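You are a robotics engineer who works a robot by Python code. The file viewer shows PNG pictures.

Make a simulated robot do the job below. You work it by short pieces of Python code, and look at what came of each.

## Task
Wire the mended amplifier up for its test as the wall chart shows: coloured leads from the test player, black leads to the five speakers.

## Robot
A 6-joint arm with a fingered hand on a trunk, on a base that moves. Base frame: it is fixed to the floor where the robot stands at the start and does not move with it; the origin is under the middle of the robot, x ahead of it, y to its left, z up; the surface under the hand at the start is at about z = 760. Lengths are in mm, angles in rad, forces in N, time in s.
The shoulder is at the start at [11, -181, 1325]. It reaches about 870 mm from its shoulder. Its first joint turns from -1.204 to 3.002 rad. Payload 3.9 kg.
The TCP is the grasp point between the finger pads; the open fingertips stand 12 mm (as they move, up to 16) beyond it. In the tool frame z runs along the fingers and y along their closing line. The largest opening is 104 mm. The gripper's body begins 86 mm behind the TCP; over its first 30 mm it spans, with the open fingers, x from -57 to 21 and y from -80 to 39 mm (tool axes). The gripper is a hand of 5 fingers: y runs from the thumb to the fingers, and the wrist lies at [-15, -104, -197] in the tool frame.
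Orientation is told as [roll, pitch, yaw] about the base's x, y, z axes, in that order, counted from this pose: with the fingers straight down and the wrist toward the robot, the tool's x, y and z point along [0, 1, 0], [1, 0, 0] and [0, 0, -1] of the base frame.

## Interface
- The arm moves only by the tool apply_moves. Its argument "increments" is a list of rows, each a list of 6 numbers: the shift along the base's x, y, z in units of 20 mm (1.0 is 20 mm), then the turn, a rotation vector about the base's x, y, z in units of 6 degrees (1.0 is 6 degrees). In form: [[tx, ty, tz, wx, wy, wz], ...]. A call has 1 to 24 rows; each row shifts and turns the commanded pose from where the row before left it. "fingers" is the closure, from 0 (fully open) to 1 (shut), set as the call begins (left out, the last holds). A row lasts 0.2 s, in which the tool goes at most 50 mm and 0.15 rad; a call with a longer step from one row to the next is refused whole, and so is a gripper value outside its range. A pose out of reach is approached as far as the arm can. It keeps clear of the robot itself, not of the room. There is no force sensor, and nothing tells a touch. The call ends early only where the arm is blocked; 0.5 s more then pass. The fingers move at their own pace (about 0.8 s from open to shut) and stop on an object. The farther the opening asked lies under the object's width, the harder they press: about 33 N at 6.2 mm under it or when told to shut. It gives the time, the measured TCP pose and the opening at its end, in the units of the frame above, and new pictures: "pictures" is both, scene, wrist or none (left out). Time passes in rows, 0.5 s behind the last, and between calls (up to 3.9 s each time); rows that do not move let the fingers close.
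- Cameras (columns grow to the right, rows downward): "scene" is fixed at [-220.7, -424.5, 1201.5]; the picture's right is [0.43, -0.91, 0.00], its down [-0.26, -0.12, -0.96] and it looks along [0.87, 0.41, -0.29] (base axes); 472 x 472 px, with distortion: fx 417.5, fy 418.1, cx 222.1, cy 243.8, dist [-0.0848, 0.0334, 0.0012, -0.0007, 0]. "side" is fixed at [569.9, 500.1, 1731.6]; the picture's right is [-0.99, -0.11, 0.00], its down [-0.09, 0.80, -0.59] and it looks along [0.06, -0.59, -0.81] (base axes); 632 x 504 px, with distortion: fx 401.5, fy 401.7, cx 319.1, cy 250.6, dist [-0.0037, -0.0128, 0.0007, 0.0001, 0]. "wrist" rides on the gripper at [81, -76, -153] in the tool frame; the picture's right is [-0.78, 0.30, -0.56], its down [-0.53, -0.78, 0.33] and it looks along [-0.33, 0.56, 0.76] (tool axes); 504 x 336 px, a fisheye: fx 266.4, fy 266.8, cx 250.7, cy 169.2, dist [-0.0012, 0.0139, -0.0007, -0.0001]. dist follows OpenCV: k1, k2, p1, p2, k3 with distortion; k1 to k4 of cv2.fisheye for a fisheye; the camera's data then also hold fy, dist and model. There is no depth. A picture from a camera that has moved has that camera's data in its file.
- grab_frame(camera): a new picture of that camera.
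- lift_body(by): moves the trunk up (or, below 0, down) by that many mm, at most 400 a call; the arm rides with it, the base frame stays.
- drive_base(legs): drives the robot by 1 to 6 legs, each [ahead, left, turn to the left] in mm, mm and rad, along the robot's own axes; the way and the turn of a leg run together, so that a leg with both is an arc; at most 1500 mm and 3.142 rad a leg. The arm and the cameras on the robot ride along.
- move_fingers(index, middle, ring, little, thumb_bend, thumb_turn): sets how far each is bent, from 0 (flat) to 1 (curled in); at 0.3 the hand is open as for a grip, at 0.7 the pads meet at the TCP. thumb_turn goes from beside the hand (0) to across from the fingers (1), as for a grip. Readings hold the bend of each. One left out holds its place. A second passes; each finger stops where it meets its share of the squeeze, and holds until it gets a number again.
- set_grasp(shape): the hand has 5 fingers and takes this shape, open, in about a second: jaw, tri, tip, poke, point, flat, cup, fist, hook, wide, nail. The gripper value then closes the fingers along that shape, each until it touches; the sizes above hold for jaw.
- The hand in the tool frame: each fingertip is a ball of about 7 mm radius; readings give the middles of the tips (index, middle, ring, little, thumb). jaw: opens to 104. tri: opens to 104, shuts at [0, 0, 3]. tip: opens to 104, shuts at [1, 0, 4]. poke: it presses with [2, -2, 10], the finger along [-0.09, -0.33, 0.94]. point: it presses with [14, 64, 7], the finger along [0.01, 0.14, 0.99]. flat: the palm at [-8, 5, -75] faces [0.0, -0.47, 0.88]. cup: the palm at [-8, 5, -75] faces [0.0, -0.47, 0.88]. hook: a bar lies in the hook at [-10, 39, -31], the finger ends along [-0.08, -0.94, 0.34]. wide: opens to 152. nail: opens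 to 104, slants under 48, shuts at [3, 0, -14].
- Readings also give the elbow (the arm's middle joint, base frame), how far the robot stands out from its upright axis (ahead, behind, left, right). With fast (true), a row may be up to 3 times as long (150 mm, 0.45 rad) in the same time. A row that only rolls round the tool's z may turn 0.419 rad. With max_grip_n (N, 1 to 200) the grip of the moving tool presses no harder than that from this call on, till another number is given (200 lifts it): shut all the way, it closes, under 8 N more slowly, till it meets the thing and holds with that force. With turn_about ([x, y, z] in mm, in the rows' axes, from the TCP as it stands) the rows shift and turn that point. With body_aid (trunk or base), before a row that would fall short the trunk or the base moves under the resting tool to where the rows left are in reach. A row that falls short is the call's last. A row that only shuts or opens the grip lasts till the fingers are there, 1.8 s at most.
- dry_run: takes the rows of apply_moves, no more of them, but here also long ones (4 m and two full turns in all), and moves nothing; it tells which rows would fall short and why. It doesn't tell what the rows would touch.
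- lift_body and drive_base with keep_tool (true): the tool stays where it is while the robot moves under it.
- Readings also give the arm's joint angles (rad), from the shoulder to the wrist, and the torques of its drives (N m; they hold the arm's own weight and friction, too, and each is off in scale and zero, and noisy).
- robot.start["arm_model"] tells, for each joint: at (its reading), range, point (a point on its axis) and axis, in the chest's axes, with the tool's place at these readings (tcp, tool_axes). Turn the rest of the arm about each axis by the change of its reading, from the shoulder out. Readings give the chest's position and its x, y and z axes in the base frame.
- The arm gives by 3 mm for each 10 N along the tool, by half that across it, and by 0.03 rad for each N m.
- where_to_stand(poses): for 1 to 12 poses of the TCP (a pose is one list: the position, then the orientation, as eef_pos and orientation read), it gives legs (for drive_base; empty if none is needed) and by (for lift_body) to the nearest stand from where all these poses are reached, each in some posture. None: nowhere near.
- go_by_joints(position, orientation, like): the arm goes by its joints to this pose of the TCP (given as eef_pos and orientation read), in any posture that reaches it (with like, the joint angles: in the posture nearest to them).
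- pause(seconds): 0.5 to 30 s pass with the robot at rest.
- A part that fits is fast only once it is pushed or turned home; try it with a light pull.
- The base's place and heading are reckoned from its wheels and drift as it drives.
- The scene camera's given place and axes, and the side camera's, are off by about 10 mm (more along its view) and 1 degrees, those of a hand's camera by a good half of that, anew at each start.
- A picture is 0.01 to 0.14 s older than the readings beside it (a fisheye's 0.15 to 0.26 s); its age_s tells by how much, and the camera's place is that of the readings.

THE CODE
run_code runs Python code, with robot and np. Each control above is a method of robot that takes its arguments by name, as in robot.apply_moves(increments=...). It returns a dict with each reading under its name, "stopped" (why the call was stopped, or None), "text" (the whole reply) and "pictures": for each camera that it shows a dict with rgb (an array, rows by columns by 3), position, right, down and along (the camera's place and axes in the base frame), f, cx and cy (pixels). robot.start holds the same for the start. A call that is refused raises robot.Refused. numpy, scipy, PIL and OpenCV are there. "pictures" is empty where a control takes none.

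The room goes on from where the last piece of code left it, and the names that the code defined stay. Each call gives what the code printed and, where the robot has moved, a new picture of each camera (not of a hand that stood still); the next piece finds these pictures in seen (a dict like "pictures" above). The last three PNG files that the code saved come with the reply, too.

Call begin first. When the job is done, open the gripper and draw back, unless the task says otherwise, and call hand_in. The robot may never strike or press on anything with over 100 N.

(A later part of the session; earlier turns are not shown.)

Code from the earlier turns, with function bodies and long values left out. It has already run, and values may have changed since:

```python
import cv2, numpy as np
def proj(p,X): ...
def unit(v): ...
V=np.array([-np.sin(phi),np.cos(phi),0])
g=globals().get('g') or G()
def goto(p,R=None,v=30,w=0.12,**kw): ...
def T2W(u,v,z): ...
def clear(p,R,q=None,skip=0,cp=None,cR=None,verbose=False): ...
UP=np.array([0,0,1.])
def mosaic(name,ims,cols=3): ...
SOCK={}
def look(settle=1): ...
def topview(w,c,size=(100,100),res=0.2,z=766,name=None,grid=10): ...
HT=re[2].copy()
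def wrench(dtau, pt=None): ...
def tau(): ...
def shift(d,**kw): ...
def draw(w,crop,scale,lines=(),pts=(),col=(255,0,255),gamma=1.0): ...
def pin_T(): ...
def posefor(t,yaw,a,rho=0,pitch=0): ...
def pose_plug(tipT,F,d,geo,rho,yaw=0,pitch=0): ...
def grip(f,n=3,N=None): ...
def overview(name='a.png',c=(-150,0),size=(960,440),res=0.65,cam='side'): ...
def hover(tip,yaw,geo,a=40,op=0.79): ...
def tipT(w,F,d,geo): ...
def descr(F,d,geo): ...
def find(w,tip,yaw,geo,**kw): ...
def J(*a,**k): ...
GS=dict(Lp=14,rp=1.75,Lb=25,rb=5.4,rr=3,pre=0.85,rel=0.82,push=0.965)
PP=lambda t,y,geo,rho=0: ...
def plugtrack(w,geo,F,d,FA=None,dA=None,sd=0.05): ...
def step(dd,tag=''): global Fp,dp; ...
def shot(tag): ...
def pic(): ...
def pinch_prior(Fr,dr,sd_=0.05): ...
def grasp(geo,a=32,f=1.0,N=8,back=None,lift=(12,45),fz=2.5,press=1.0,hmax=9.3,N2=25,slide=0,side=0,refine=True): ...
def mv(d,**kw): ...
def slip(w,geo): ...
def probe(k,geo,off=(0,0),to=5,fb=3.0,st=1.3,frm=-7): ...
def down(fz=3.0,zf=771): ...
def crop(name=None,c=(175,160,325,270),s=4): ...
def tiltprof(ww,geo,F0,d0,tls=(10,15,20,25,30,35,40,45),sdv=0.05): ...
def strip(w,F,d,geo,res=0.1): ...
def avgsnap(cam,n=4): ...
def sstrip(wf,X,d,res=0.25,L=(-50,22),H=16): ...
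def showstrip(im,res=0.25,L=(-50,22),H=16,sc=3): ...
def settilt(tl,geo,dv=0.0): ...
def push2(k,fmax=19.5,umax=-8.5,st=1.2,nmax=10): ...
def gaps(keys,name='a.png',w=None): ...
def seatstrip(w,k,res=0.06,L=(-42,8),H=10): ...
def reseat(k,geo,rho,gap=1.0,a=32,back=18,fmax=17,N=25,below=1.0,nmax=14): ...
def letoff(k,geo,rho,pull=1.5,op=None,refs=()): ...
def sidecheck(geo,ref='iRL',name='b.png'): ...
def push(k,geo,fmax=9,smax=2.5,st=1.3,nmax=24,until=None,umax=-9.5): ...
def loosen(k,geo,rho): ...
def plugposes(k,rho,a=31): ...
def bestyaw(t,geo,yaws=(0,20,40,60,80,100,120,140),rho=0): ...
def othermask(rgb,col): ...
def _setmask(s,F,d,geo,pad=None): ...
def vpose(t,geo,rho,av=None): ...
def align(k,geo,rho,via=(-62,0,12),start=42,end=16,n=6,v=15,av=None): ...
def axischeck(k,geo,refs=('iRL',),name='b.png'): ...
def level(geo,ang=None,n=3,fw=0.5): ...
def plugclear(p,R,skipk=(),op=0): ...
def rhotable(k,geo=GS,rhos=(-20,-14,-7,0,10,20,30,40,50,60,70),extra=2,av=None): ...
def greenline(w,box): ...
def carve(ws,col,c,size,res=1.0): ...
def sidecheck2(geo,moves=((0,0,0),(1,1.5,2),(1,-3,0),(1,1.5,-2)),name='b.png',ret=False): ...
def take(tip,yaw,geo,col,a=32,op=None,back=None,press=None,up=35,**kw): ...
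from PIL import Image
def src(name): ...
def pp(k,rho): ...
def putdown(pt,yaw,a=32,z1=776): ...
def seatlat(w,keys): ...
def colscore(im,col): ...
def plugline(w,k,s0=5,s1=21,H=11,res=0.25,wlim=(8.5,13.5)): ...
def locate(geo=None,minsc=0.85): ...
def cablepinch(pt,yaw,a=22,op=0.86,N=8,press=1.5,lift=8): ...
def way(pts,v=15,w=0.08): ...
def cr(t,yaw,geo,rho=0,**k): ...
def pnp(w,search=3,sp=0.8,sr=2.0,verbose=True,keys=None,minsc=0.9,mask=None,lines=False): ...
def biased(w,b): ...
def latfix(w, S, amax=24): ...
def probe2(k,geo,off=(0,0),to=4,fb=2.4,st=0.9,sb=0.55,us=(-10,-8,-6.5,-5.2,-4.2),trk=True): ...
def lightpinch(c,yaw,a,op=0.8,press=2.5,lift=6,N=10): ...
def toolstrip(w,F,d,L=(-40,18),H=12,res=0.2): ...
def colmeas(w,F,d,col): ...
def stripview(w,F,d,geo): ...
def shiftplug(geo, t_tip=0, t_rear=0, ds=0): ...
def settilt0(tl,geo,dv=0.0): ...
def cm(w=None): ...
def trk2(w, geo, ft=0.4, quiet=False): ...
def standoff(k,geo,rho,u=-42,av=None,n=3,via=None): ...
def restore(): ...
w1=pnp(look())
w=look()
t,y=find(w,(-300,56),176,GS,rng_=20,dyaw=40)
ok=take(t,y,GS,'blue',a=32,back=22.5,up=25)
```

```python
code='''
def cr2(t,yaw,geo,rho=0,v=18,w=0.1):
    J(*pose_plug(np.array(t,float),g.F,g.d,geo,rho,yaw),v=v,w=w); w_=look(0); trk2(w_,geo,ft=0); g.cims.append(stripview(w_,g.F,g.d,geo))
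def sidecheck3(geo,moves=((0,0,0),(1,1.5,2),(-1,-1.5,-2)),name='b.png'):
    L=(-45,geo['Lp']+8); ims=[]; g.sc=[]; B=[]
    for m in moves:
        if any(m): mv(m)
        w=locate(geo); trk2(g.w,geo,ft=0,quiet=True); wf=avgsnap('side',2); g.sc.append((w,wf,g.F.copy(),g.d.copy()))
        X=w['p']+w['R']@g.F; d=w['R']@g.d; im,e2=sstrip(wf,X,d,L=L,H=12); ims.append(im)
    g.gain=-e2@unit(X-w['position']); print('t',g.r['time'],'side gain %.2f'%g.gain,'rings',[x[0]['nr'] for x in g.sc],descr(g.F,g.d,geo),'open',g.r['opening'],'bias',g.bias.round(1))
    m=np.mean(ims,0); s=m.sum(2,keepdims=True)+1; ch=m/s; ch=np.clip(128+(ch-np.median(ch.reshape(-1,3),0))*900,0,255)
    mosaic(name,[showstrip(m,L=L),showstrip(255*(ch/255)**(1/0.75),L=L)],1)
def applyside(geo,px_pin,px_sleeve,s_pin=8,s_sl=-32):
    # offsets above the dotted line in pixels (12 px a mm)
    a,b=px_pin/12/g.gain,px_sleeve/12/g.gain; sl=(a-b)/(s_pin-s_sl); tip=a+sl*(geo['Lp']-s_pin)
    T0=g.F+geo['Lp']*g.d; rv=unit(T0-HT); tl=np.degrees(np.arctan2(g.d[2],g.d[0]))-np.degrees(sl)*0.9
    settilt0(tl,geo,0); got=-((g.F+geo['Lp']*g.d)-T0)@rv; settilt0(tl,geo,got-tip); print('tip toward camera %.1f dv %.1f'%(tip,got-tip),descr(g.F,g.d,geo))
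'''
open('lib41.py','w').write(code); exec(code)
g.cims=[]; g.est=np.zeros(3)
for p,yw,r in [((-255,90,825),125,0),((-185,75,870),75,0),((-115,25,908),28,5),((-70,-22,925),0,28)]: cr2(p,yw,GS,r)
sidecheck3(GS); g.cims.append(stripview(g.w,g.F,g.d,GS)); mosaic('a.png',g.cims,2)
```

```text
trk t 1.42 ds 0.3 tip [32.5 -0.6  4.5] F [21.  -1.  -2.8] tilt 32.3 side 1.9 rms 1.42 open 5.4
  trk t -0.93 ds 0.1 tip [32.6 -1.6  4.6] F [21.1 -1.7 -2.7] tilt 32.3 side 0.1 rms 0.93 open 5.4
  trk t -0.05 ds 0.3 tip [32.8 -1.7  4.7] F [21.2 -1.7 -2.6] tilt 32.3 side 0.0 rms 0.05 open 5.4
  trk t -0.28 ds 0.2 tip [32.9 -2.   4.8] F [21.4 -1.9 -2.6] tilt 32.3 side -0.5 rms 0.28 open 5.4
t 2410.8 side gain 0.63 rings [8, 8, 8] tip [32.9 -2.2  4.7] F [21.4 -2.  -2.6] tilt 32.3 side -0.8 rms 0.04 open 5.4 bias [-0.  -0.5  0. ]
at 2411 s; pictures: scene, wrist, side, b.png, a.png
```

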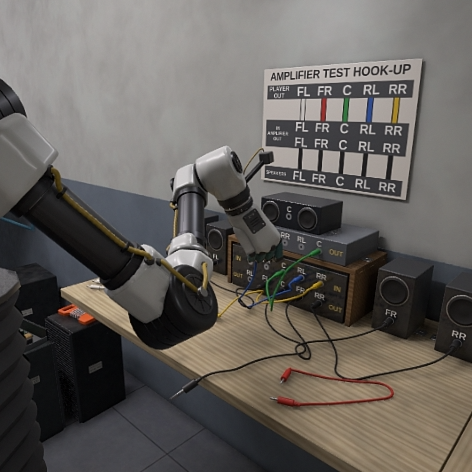

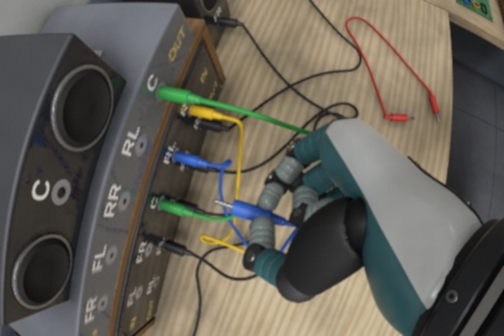

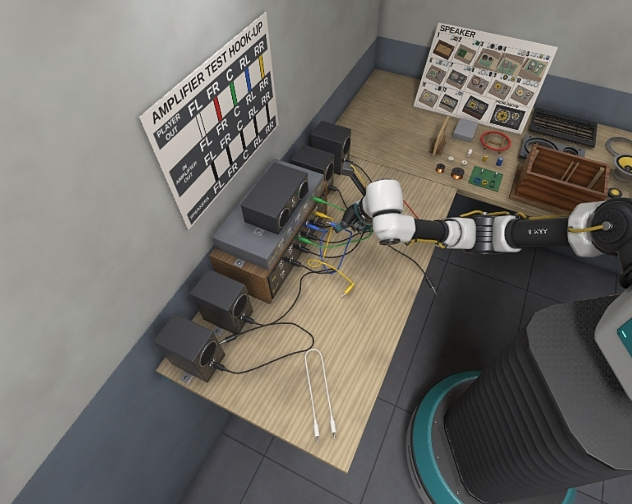

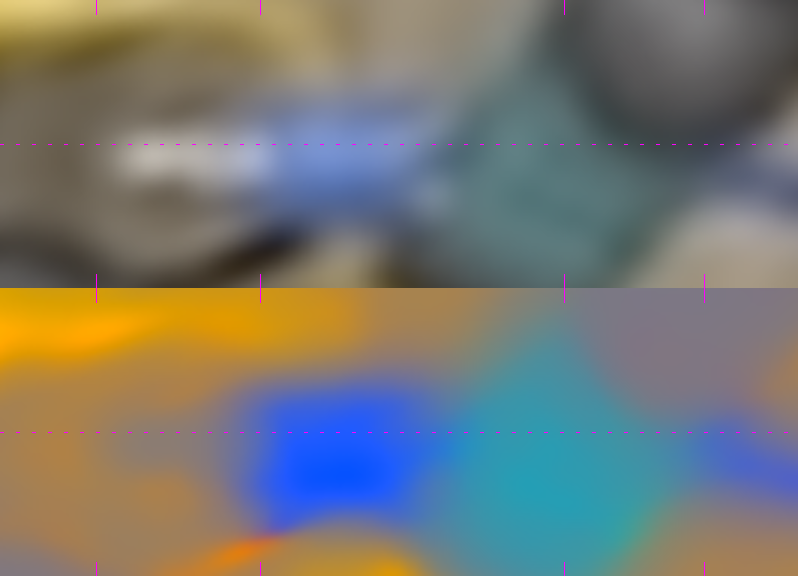

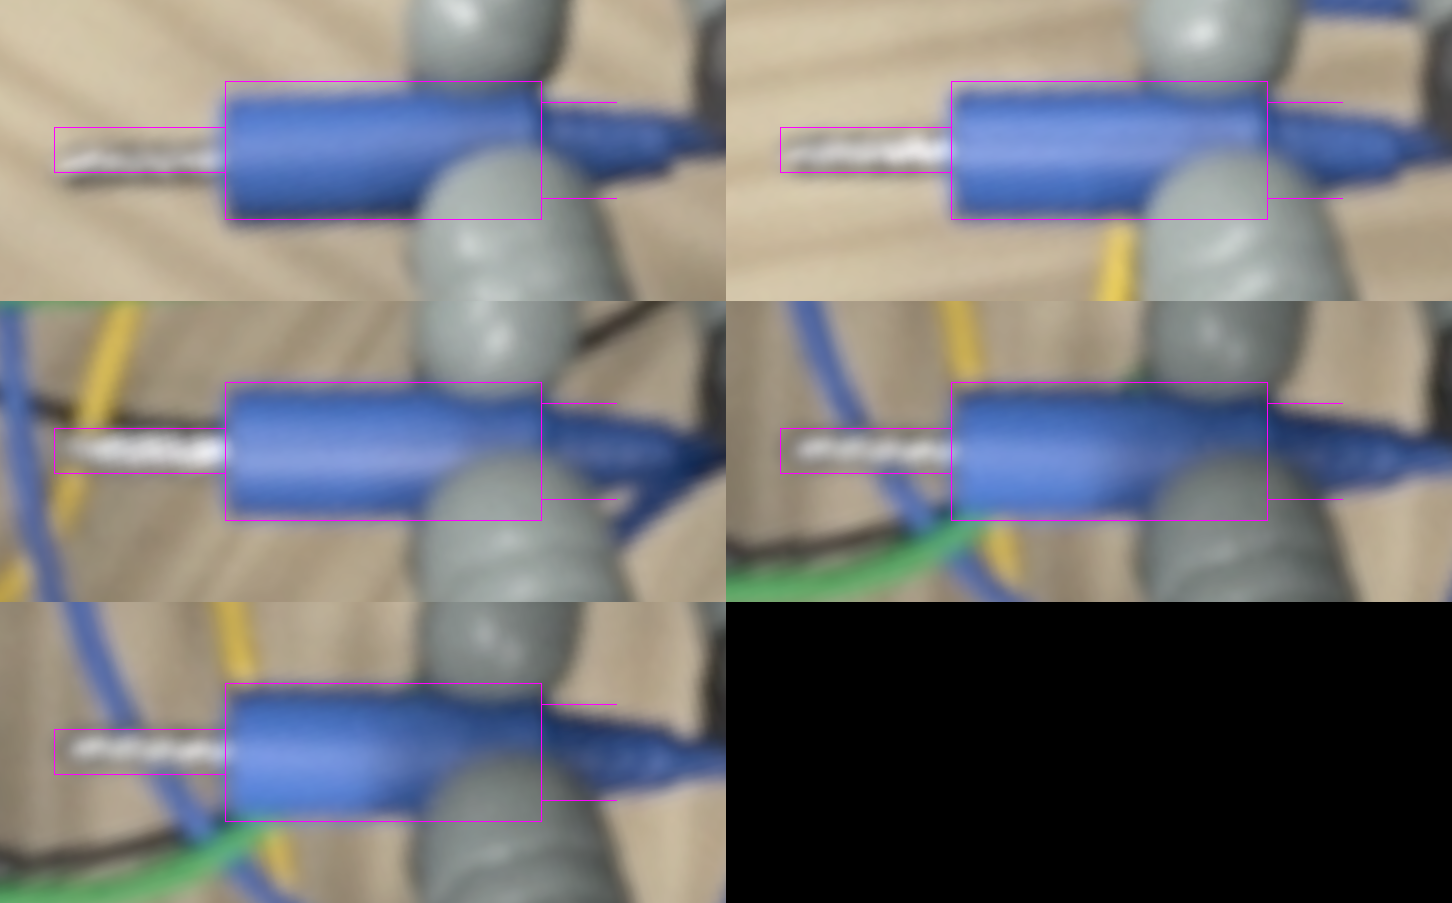

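```python
code='''
def slip2(w,geo):
    m=colmeas(w,g.F,g.d,g.col); ax=[a for a in m['ax'] if a<1.6]
    return (-float(np.min(ax)) if ax else 0.0),m['pin']
def probe3(k,geo,off=(0,0),to=4.5,fb=2.4,st=0.9,us=(-10,-7.5,-5.5,-4.2),ft=0.25):
    S=SOCK[k]; g.off=off; log=[]; b=g.bias.copy(); H=[]; c=np.zeros(3)
    def obs():
        w=biased(look(),b); t=trk2(w,geo,ft=ft,quiet=True)
        d,ks=latfix(w,S); H.append((w,c.copy(),d))
        R_=[tipT(x,g.F,g.d,geo)-S-cc+(0 if dd is None else dd) for x,cc,dd in H]
        wt=[(1 if dd is not None else 0.4)*0.8**(len(H)-i) for i,(x,cc,dd) in enumerate(H)]
        g.est=np.average(R_,0,wt)+c; log.append('[%d t%.1f %s]'%(len(ks),t,(R_[-1]+c).round(1)))
    obs()
    for u in us:
        e=g.est; d=np.array([u-e[0],off[0]-e[1],off[1]-e[2]]); mv(d,n=max(1,int(abs(d[0])/6))); c+=d; obs()
    e=g.est; mv((0.8,off[0]-e[1],off[1]-e[2])); print(' '.join(log),'est',e.round(1),descr(g.F,g.d,geo)); log=[]
    T=[tau()]; g.Fs,g.ds=g.F.copy(),g.d.copy(); g.fw=[]; res='in'; s0=[]; g.t0=T[0]; g.s0=0; R_=[]
    while g.est[0]<to:
        mv((st,0,0))
        if g.est[0]<-1.2: T.append(tau()); g.t0=np.mean(T[-3:],0)
        Fz=wrench(tau()-g.t0); w=look(0); g.fw.append(w); sl,sa=slip2(w,geo)
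        wb=biased(w,b); d,ks=latfix(wb,S); R_.append(tipT(wb,g.F,g.d,geo)-S+(0 if d is None else d))
        if g.est[0]<-1.2: s0.append(sl); g.s0=np.mean(s0)
        log.append('%.1f:%.1f|%.1f,%.1f'%(g.est[0],-Fz[0],sl-g.s0,sa))
        if g.est[0]>-1.5 and (-Fz[0]>fb or (sl-g.s0>0.7 and -Fz[0]>1.3)):
            res='blocked' if g.est[0]<3.2 else 'in'; break
    print(' '.join(log),res,'open',g.r['opening'],'mean vz',np.mean(R_,0)[1:].round(1))
    mosaic('b.png',[draw(w,(185,170,295,240),4,gamma=0.8) for w in g.fw[-6:]]); return res
def push3(k,geo,fmax=9,smax=2.5,st=1.2,nmax=24,until=16,umax=-9.5):
    S=SOCK[k]; log=[]; g.pw=[]
    for it in range(nmax):
        mv((st,0,0)); Fz=wrench(tau()-g.t0); w=look(0); g.pw.append(w)
        im,ss,ts,e,rv=toolstrip(w,g.F,g.d); sc=colscore(im,g.col) if g.col!='white' else None
        sl=0.0
        if sc is not None:
            p=sc[np.abs(ts-3.2)<1.0].mean(0); j=np.where((p>0.5)&(ss<1.5))[0]; sl=-float(ss[j[0]])-g.s0 if len(j) else 0.0
        dep=tipT(w,g.F,g.d,geo)-S+g.bias; dep[0]-=sl; c=clear(g.p,g.R,skip=17); e=pin_T()-S+g.bias
        log.append('%.1f:%.1f|%.1f'%(dep[0],-Fz[0],sl))
        if -Fz[0]>fmax or sl>smax or dep[0]>until or c[0]<1.5 or e[0]>umax: break
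    print(' '.join(log)); print('F',Fz.round(1),'dep',dep.round(1),'pinch',e.round(1),'clear',c,'open',g.r['opening']); i=np.unique(np.linspace(0,len(g.pw)-1,6).round().astype(int))
    mosaic('b.png',[draw(g.pw[j],(195,180,305,250),4,gamma=0.8) for j in i]); g.dep=dep; return dep,Fz
'''
open('lib42.py','w').write(code); exec(code)
applyside(GS,-17,-27,6,-38)
standoff('pRL',GS,-13,u=-36,n=2,via=(-52,8,6)); tiltprof(g.w,GS,g.F,g.d)
```

```text
tip toward camera -2.0 dv 3.0 tip [32.  -1.3  6.3] F [20.2 -1.  -0.7] tilt 30.7 side -1.5 rms 0.04
  trk t 0.07 ds 0.2 tip [32.1 -1.3  6.4] F [20.4 -0.9 -0.6] tilt 30.7 side -1.4 rms 0.07 open 5.7
  rings 4 bias [ 0.1  0.6 -0.2] rel [-36.5  -0.3  -0.6] lat (array([-0.  ,  0.2 , -0.16]), ['iRR', 'iRL', 'iC', 'pC'])
  trk t -0.05 ds 0.1 tip [32.2 -1.3  6.4] F [20.4 -1.  -0.6] tilt 30.7 side -1.5 rms 0.05 open 5.7
  rings 3 bias [-0.1  0.2 -1.3] rel [-33.1   0.4  -1.1] lat (array([-0.  , -0.18,  0.14]), ['iRR', 'iRL', 'iC', 'pC'])
bias [ 0.01  0.4  -0.76]
10:3.506(-7.7) 15:3.104(-5.7) 20:2.847(-3.6) 25:2.749(-1.7) 30:2.704(0.6) 35:2.719(3.0) 40:2.771(5.3) 45:2.888(7.3)
at 2419 s; pictures: scene, wrist, side, a.png
```

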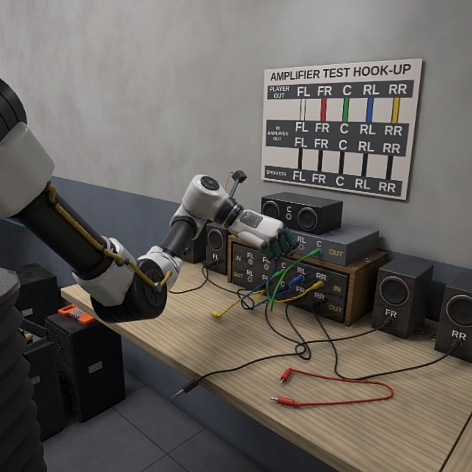

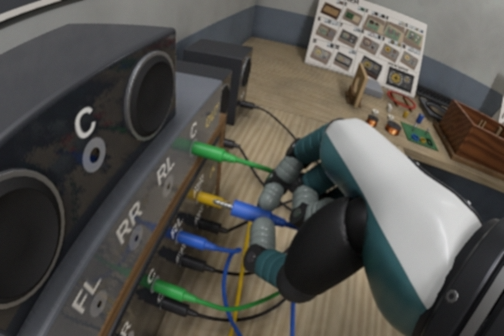

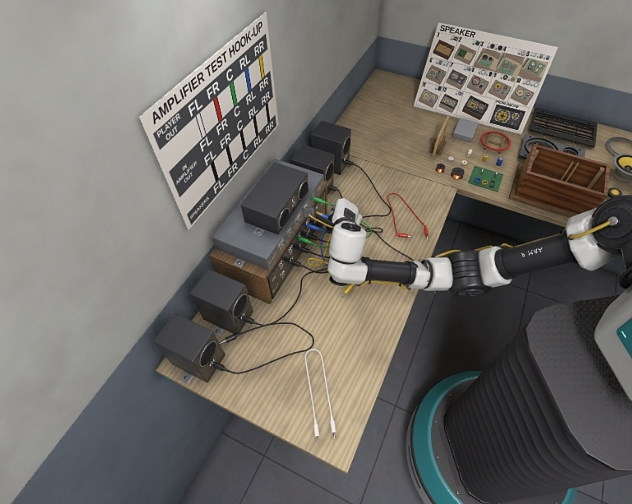

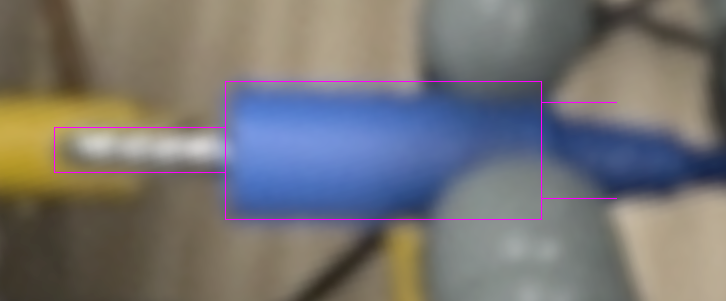

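```python
shiftplug(GS,0.1,-1.1,-0.6)
mv((18,0,0.5),n=3)
res=probe3('pRL',GS,to=5.5)
```

```text
[3 t0.5 [-14.8  -0.    0. ]] [3 t0.1 [-9.9  0.6  0.7]] [3 t0.1 [-7.6 -0.2 -0.1]] [3 t0.0 [-6.4 -0.7 -0.9]] [3 t1.4 [-5.3 -1.3  1.2]] est [-4.3 -1.1  1.2] tip [33.1  0.7  5.9] F [21.1 -0.  -0.6] tilt 28.7 side 3.2 rms 1.44
-2.6:-0.0|0.0,0.6 -1.7:0.6|0.0,0.5 -0.8:-0.3|0.0,0.6 0.1:0.5|0.0,0.5 1.0:0.0|-0.2,0.6 1.9:0.7|0.0,0.6 2.8:0.8|0.4,-0.2 3.7:3.5|1.2,-0.3 in open 5.9 mean vz [-0.3  0.3]
at 2431 s; pictures: scene, wrist, side, b.png
```

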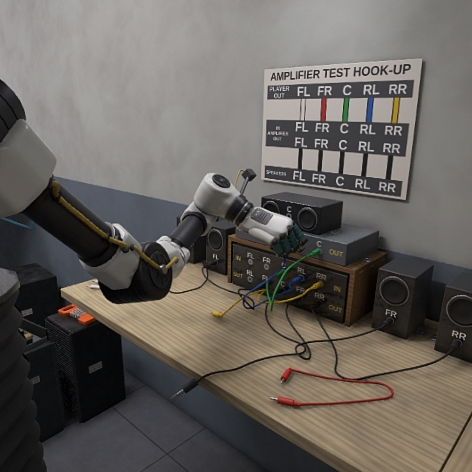

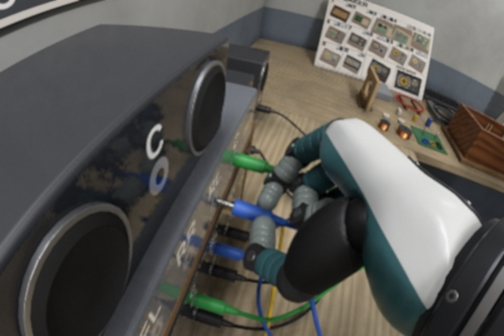

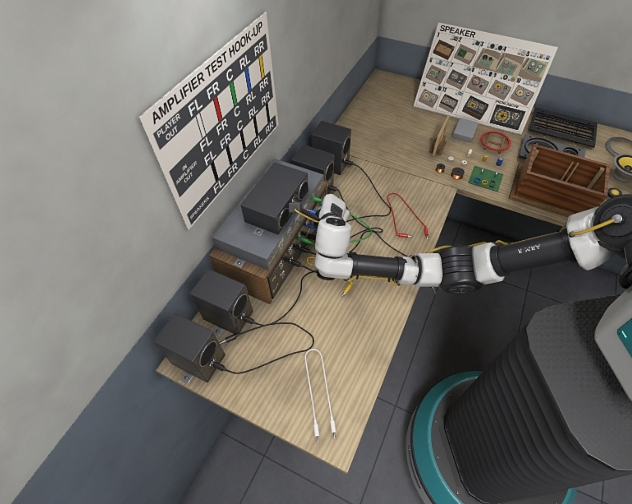

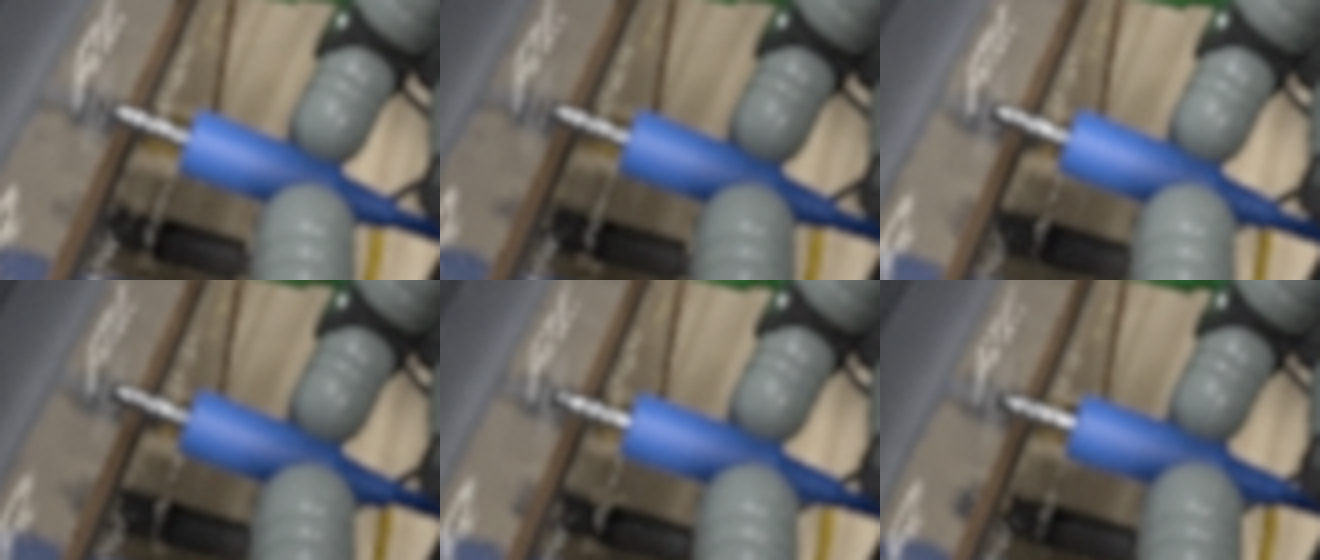

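```python
S=SOCK['pRL']; ims=[]
for ww in (g.fw[0],g.fw[3],g.fw[5],g.fw[6],g.fw[7],look(0)):
    wb=biased(ww,g.bias); c=(195,183,245,218); im=draw(wb,c,10,gamma=0.9).copy()
    th=np.linspace(0,2*np.pi,24)
    for q in proj(wb,np.array([T2W(*(S+[0,6*np.cos(a),6*np.sin(a)])) for a in th]+[T2W(*S)])): cv2.circle(im,(int(round((q[0]-c[0]+0.5)*10-0.5)),int(round((q[1]-c[1]+0.5)*10-0.5))),1,(255,0,255),-1)
    ims.append(im); print((tipT(wb,g.F,g.d,GS)-S).round(1))
mosaic('a.png',ims,3)
```

```text
[-3.4 -0.1 -0.2]
[-1.4  0.3  0.5]
[ 0.4 -0.7  0.5]
[ 0.8 -0.3  0.7]
[ 1.3 -0.9  2.1]
[ 1.3 -0.9  2.1]
at 2431 s; pictures: a.png
```

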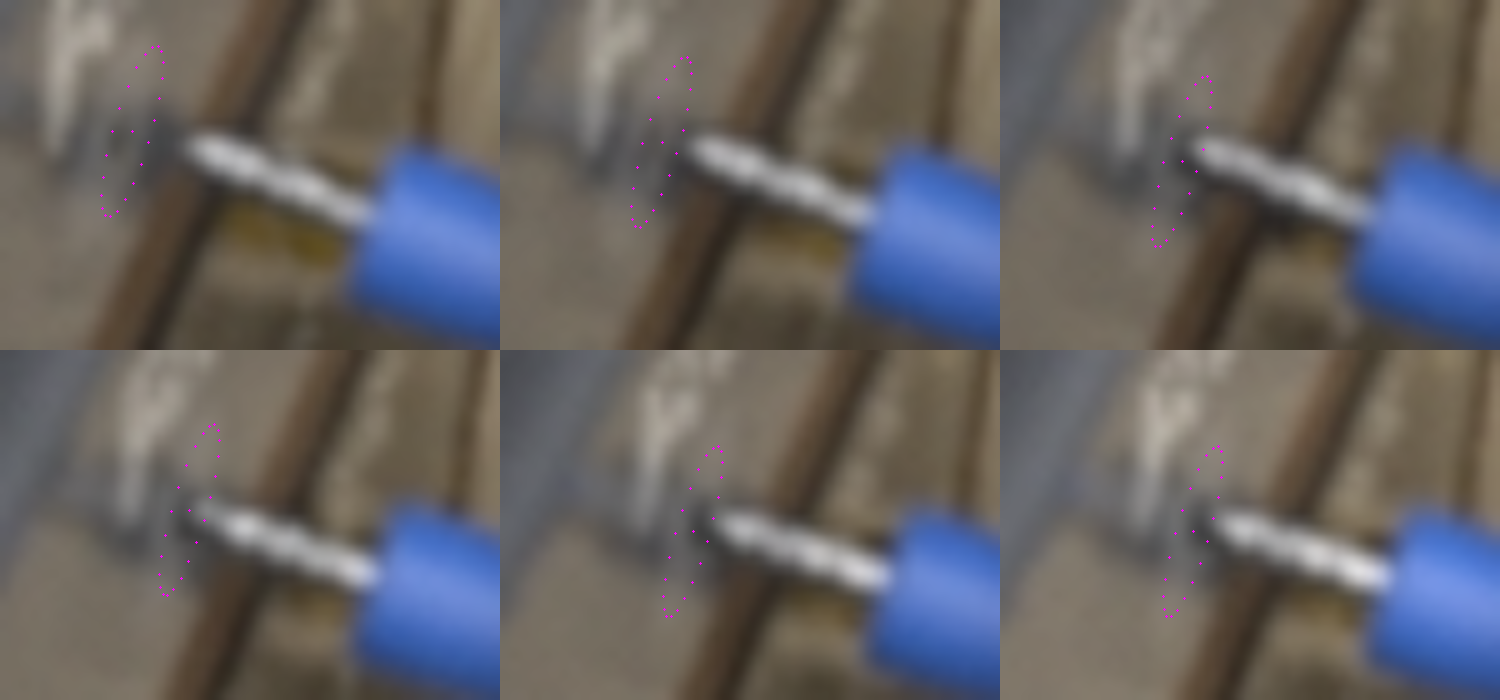

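```python
def steps(k,n=6,st=0.9,fb=3.2):
    S=SOCK[k]; log=[]; ims=[]
    for i in range(n):
        mv((st,0,0)); Fz=wrench(tau()-g.t0); w=look(0); wb=biased(w,g.bias); sl,sa=slip2(w,GS); d,ks=latfix(wb,S)
        r=tipT(wb,g.F,g.d,GS)-S+(0 if d is None else d); log.append('%s F%.1f s%.1f t%.1f'%(r.round(1),-Fz[0],sl-g.s0,sa))
        c=(195,183,245,218); im=draw(wb,c,10,gamma=0.9).copy()
        for q in proj(wb,np.array([T2W(*(S+[0,6*np.cos(a),6*np.sin(a)])) for a in np.linspace(0,2*np.pi,24)]+[T2W(*S)])-(0 if d is None else d[1]*V+d[2]*UP)): cv2.circle(im,(int(round((q[0]-c[0]+0.5)*10-0.5)),int(round((q[1]-c[1]+0.5)*10-0.5))),1,(255,0,255),-1)
        ims.append(im)
        if -Fz[0]>fb: break
    print('\n'.join(log),g.r['opening']); mosaic('a.png',ims[-6:],3)
mv((-2.5,0,0)); mv((0,0.8,-0.8)); steps('pRL',7)
```

```text
[ 1.5 -0.1 -1.3] F2.6 s0.6 t-0.9
[ 0.6  0.2 -0. ] F1.5 s1.0 t-0.8
[ 1.1  0.2 -0.4] F3.2 s1.4 t-0.6
[ 1.1  0.6 -0.1] F4.4 s1.6 t-0.5 4.7
at 2435 s; pictures: scene, wrist, side, a.png
```

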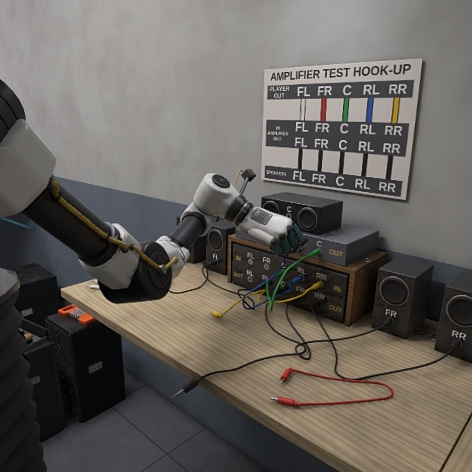

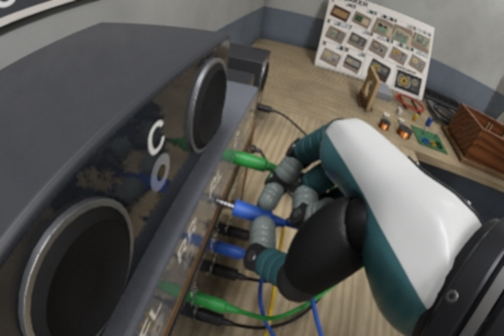

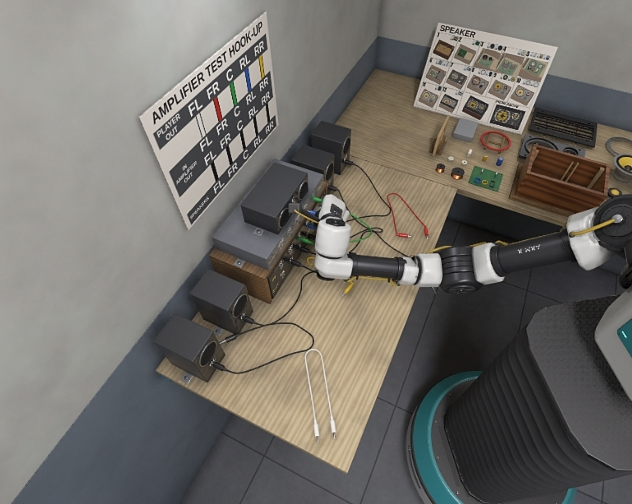

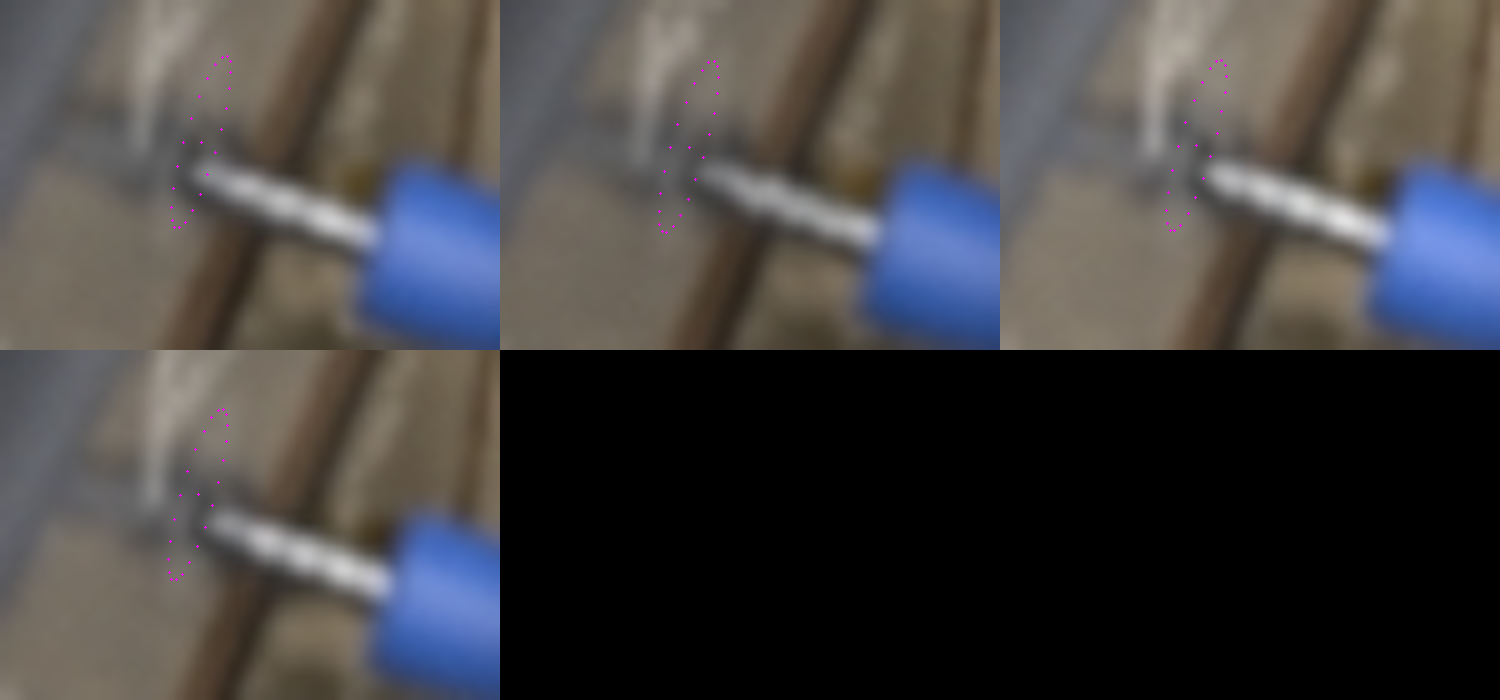

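```python
mv((-6,0,0),n=2); w=look(); print(g.r['opening']); cm(w)
fr=[g.sc[-1][0],g.so[-1],g.fw[0],g.fw[3],w]
ims=[]
for x in fr:
    ims.append(stripview(x,g.F,g.d,GS)); tiltprof(x,GS,g.F,g.d,tls=(18,22,26,30,34,38))
mosaic('a.png',ims,2); print(descr(g.F,g.d,GS))
```

```text
4.8
front [-0.61, 11.27, 9.0] rear [0.61, 4.98, 8.0] pin -0.56 ax [-1.  -0.6]
18:6.591(-6.0) 22:6.469(-4.3) 26:6.436(-2.4) 30:6.425(-0.5) 34:6.290(1.4) 38:6.329(3.1)
18:2.935(-4.5) 22:2.784(-2.9) 26:2.740(-1.3) 30:2.702(0.5) 34:2.712(2.5) 38:2.747(4.4)
18:2.804(-1.2) 22:2.766(0.4) 26:2.784(2.2) 30:2.832(4.2) 34:2.909(6.1) 38:3.005(8.0)
18:2.775(-1.4) 22:2.732(0.2) 26:2.753(2.1) 30:2.804(4.0) 34:2.888(6.0) 38:2.989(7.8)
18:3.126(-3.2) 22:3.060(-1.8) 26:3.078(-0.2) 30:3.123(1.7) 34:3.198(3.6) 38:3.286(5.2)
tip [33.1  0.7  5.9] F [21.1 -0.  -0.6] tilt 28.7 side 3.2 rms 3.29
at 2436 s; pictures: scene, wrist, side, a.png
```

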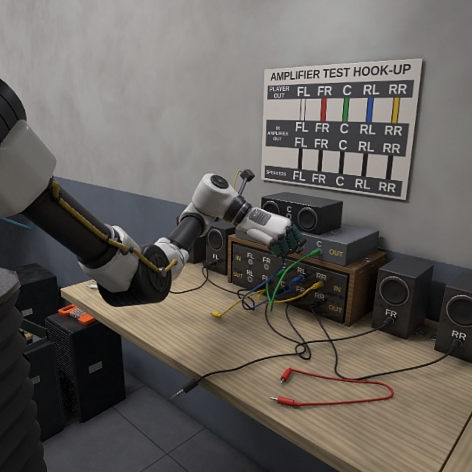

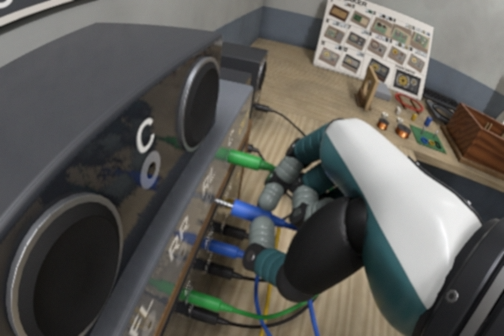

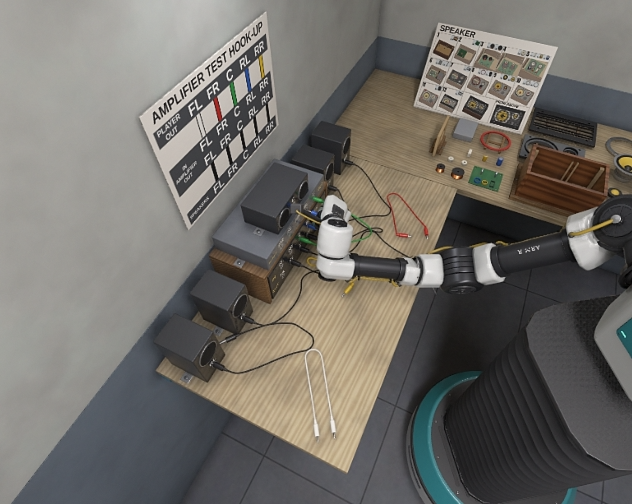

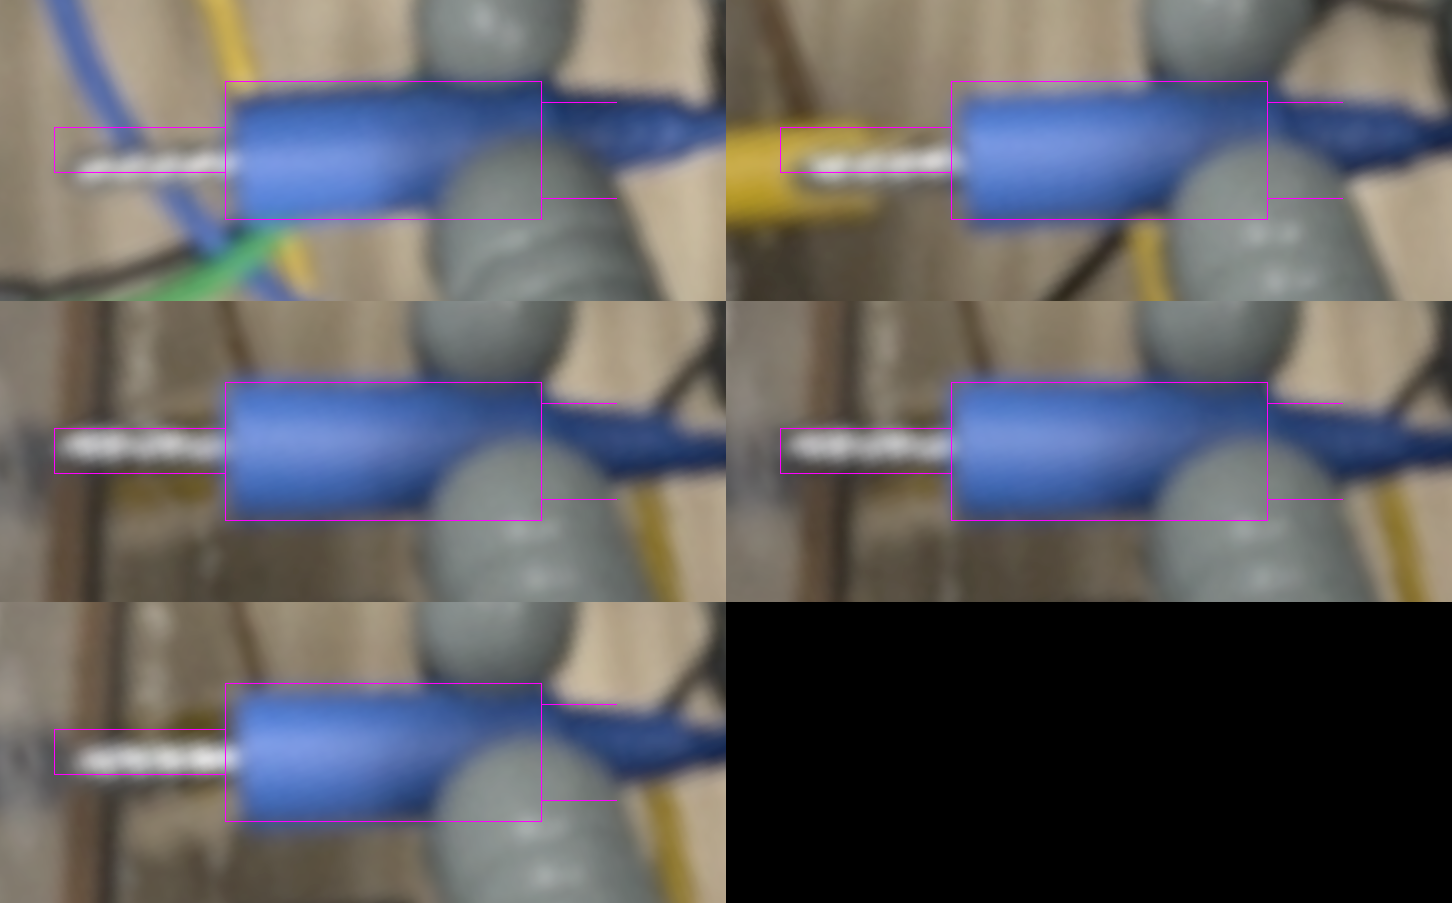

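```python
shiftplug(GS,-0.9,0.6,-0.8); settilt0(24.0,GS,0.3); print(descr(g.F,g.d,GS)); cm(w)
mv((-3,0,0))
res=probe3('pRL',GS,to=5.5,us=(-7.5,-6,-5,-4.2),ft=0.7,fb=2.2)
```

```text
tip [33.7 -1.6  3.1] F [21.2 -1.3 -2.5] tilt 24.0 side -1.1 rms 3.29
front [-0.36, 11.16, 9.0] rear [-0.06, 5.03, 10.0] pin 0.08 ax [-0.2  0.2]
[3 t-1.0 [-6.8  3.5  0.5]] [3 t-0.8 [-6.7 -0.1 -2.2]] [3 t-0.2 [-5.4  0.  -0.1]] [3 t-0.1 [-5.5 -0.1 -0.2]] [3 t0.0 [-3.6 -0.  -0.2]] est [-4. -0. -0.] tip [32.8 -2.3  6.3] F [20.8 -1.7 -0.4] tilt 29.3 side -2.4 rms 0.01
-2.3:0.3|0.0,0.4 -1.4:0.1|-0.1,0.3 -0.5:-0.7|-0.1,0.3 0.4:0.1|0.1,0.3 1.3:1.5|-0.1,0.0 2.2:0.1|0.5,0.5 3.1:-0.1|0.3,0.4 4.0:0.6|0.5,0.2 4.9:0.4|0.7,-0.1 5.8:1.9|1.3,-0.5 in open 4.8 mean vz [-0.8 -0.2]
at 2449 s; pictures: scene, wrist, side, b.png
```

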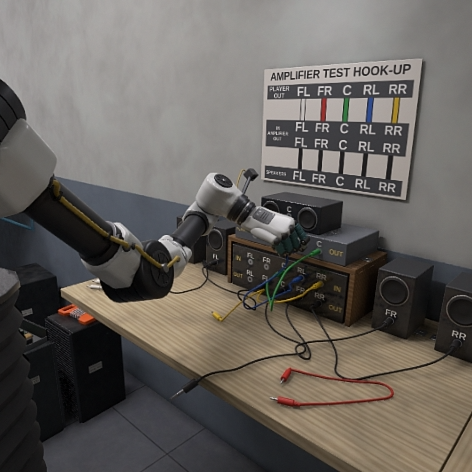

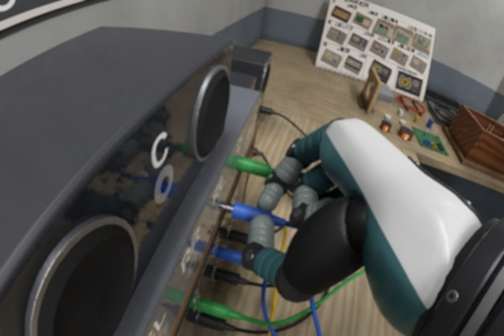

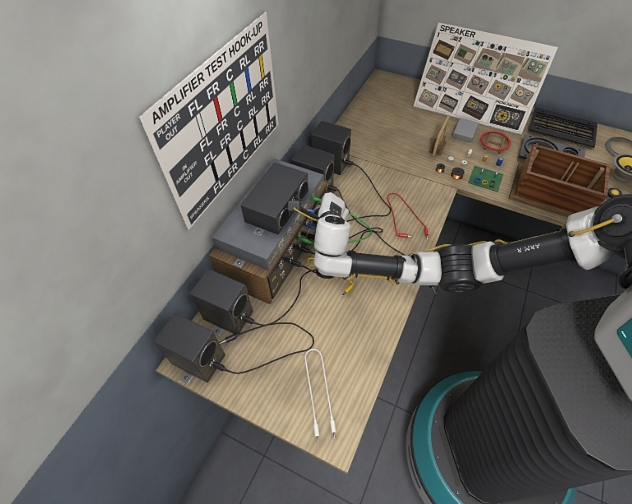

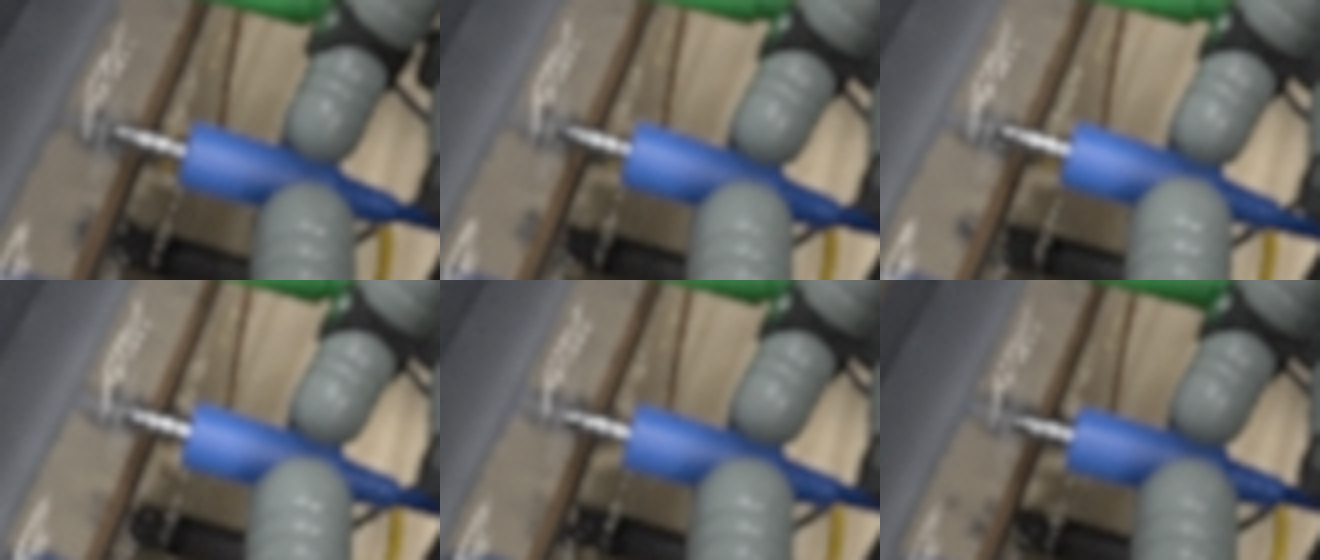

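```python
dep,Fz=push3('pRL',GS,fmax=7,smax=3.5,until=9.5)
if dep[0]>4.5:
    grip(1.0,3,21); dep,Fz=push3('pRL',GS,fmax=18,smax=8,until=17)
```

```text
4.4:2.3|2.3 4.8:3.9|2.3 6.5:3.8|2.3 6.6:3.5|2.3 8.0:5.0|2.3 8.1:7.5|2.3
F [-7.5  0.1 -0.3] dep [8.1 1.3 0.9] pinch [-26.1   0.7   3.4] clear (39.4, 'spkC', 20) open 4.6
7.7:8.2|3.5 8.5:10.2|3.3 9.1:12.3|3.3 10.1:12.8|3.9 9.1:12.6|4.9 8.7:12.9|6.1 11.0:13.8|5.7 10.2:13.8|6.5 11.8:10.5|7.1 13.3:11.8|6.3 17.2:13.0|2.7
F [-13.    2.1   0.4] dep [17.2 -1.2  1. ] pinch [-16.6  -1.6   3.5] clear (33.9, 'spkC', 20) open 5.5
at 2458 s; pictures: scene, wrist, side, b.png
```

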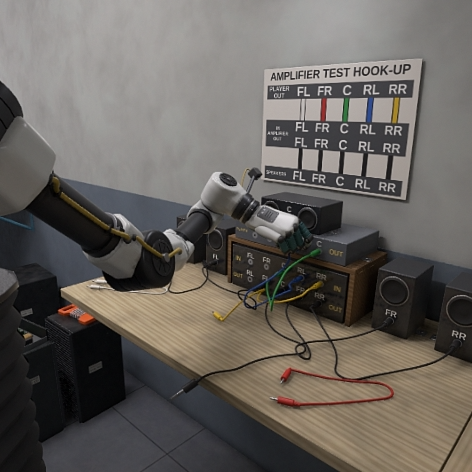

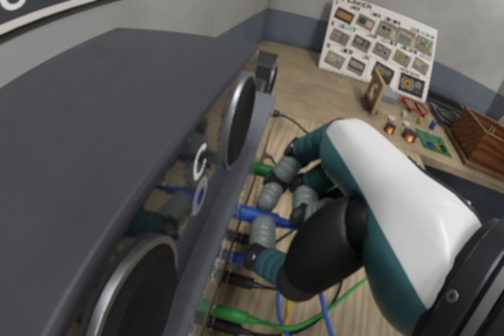

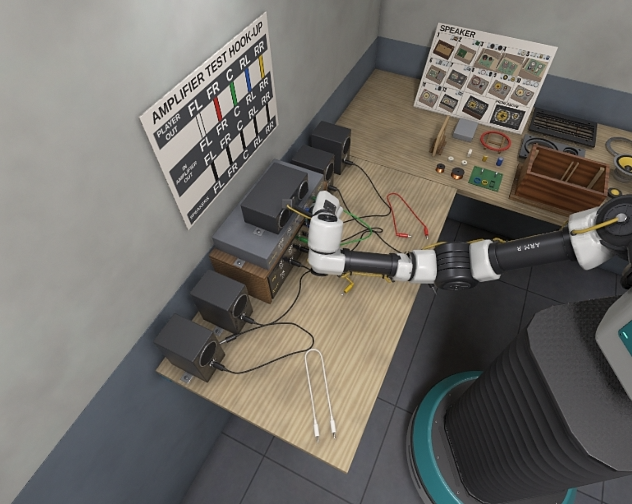

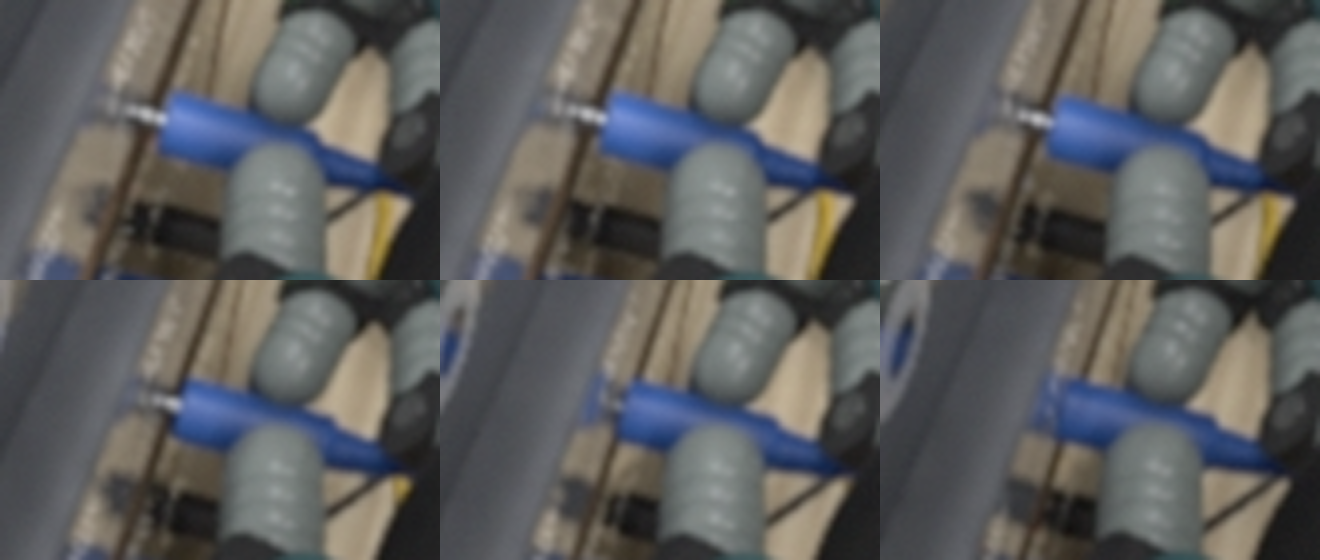

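```python
push2('pRL',fmax=17,umax=-11,nmax=6)
gp=letoff('pRL',GS,-13,pull=0.5,refs=('pC',))
```

```text
-15.9:16.5 -15.5:16.4 -13.4:15.2 -13.4:16.6 -11.2:17.5 [-17.5   4.2   1. ]
pull ['-2.4', '-0.8', '2.1'] final gap [-0.7  0.  -0.7] rings 2 cost 1.75
at 2467 s; pictures: scene, wrist, side, b.png, a.png
```

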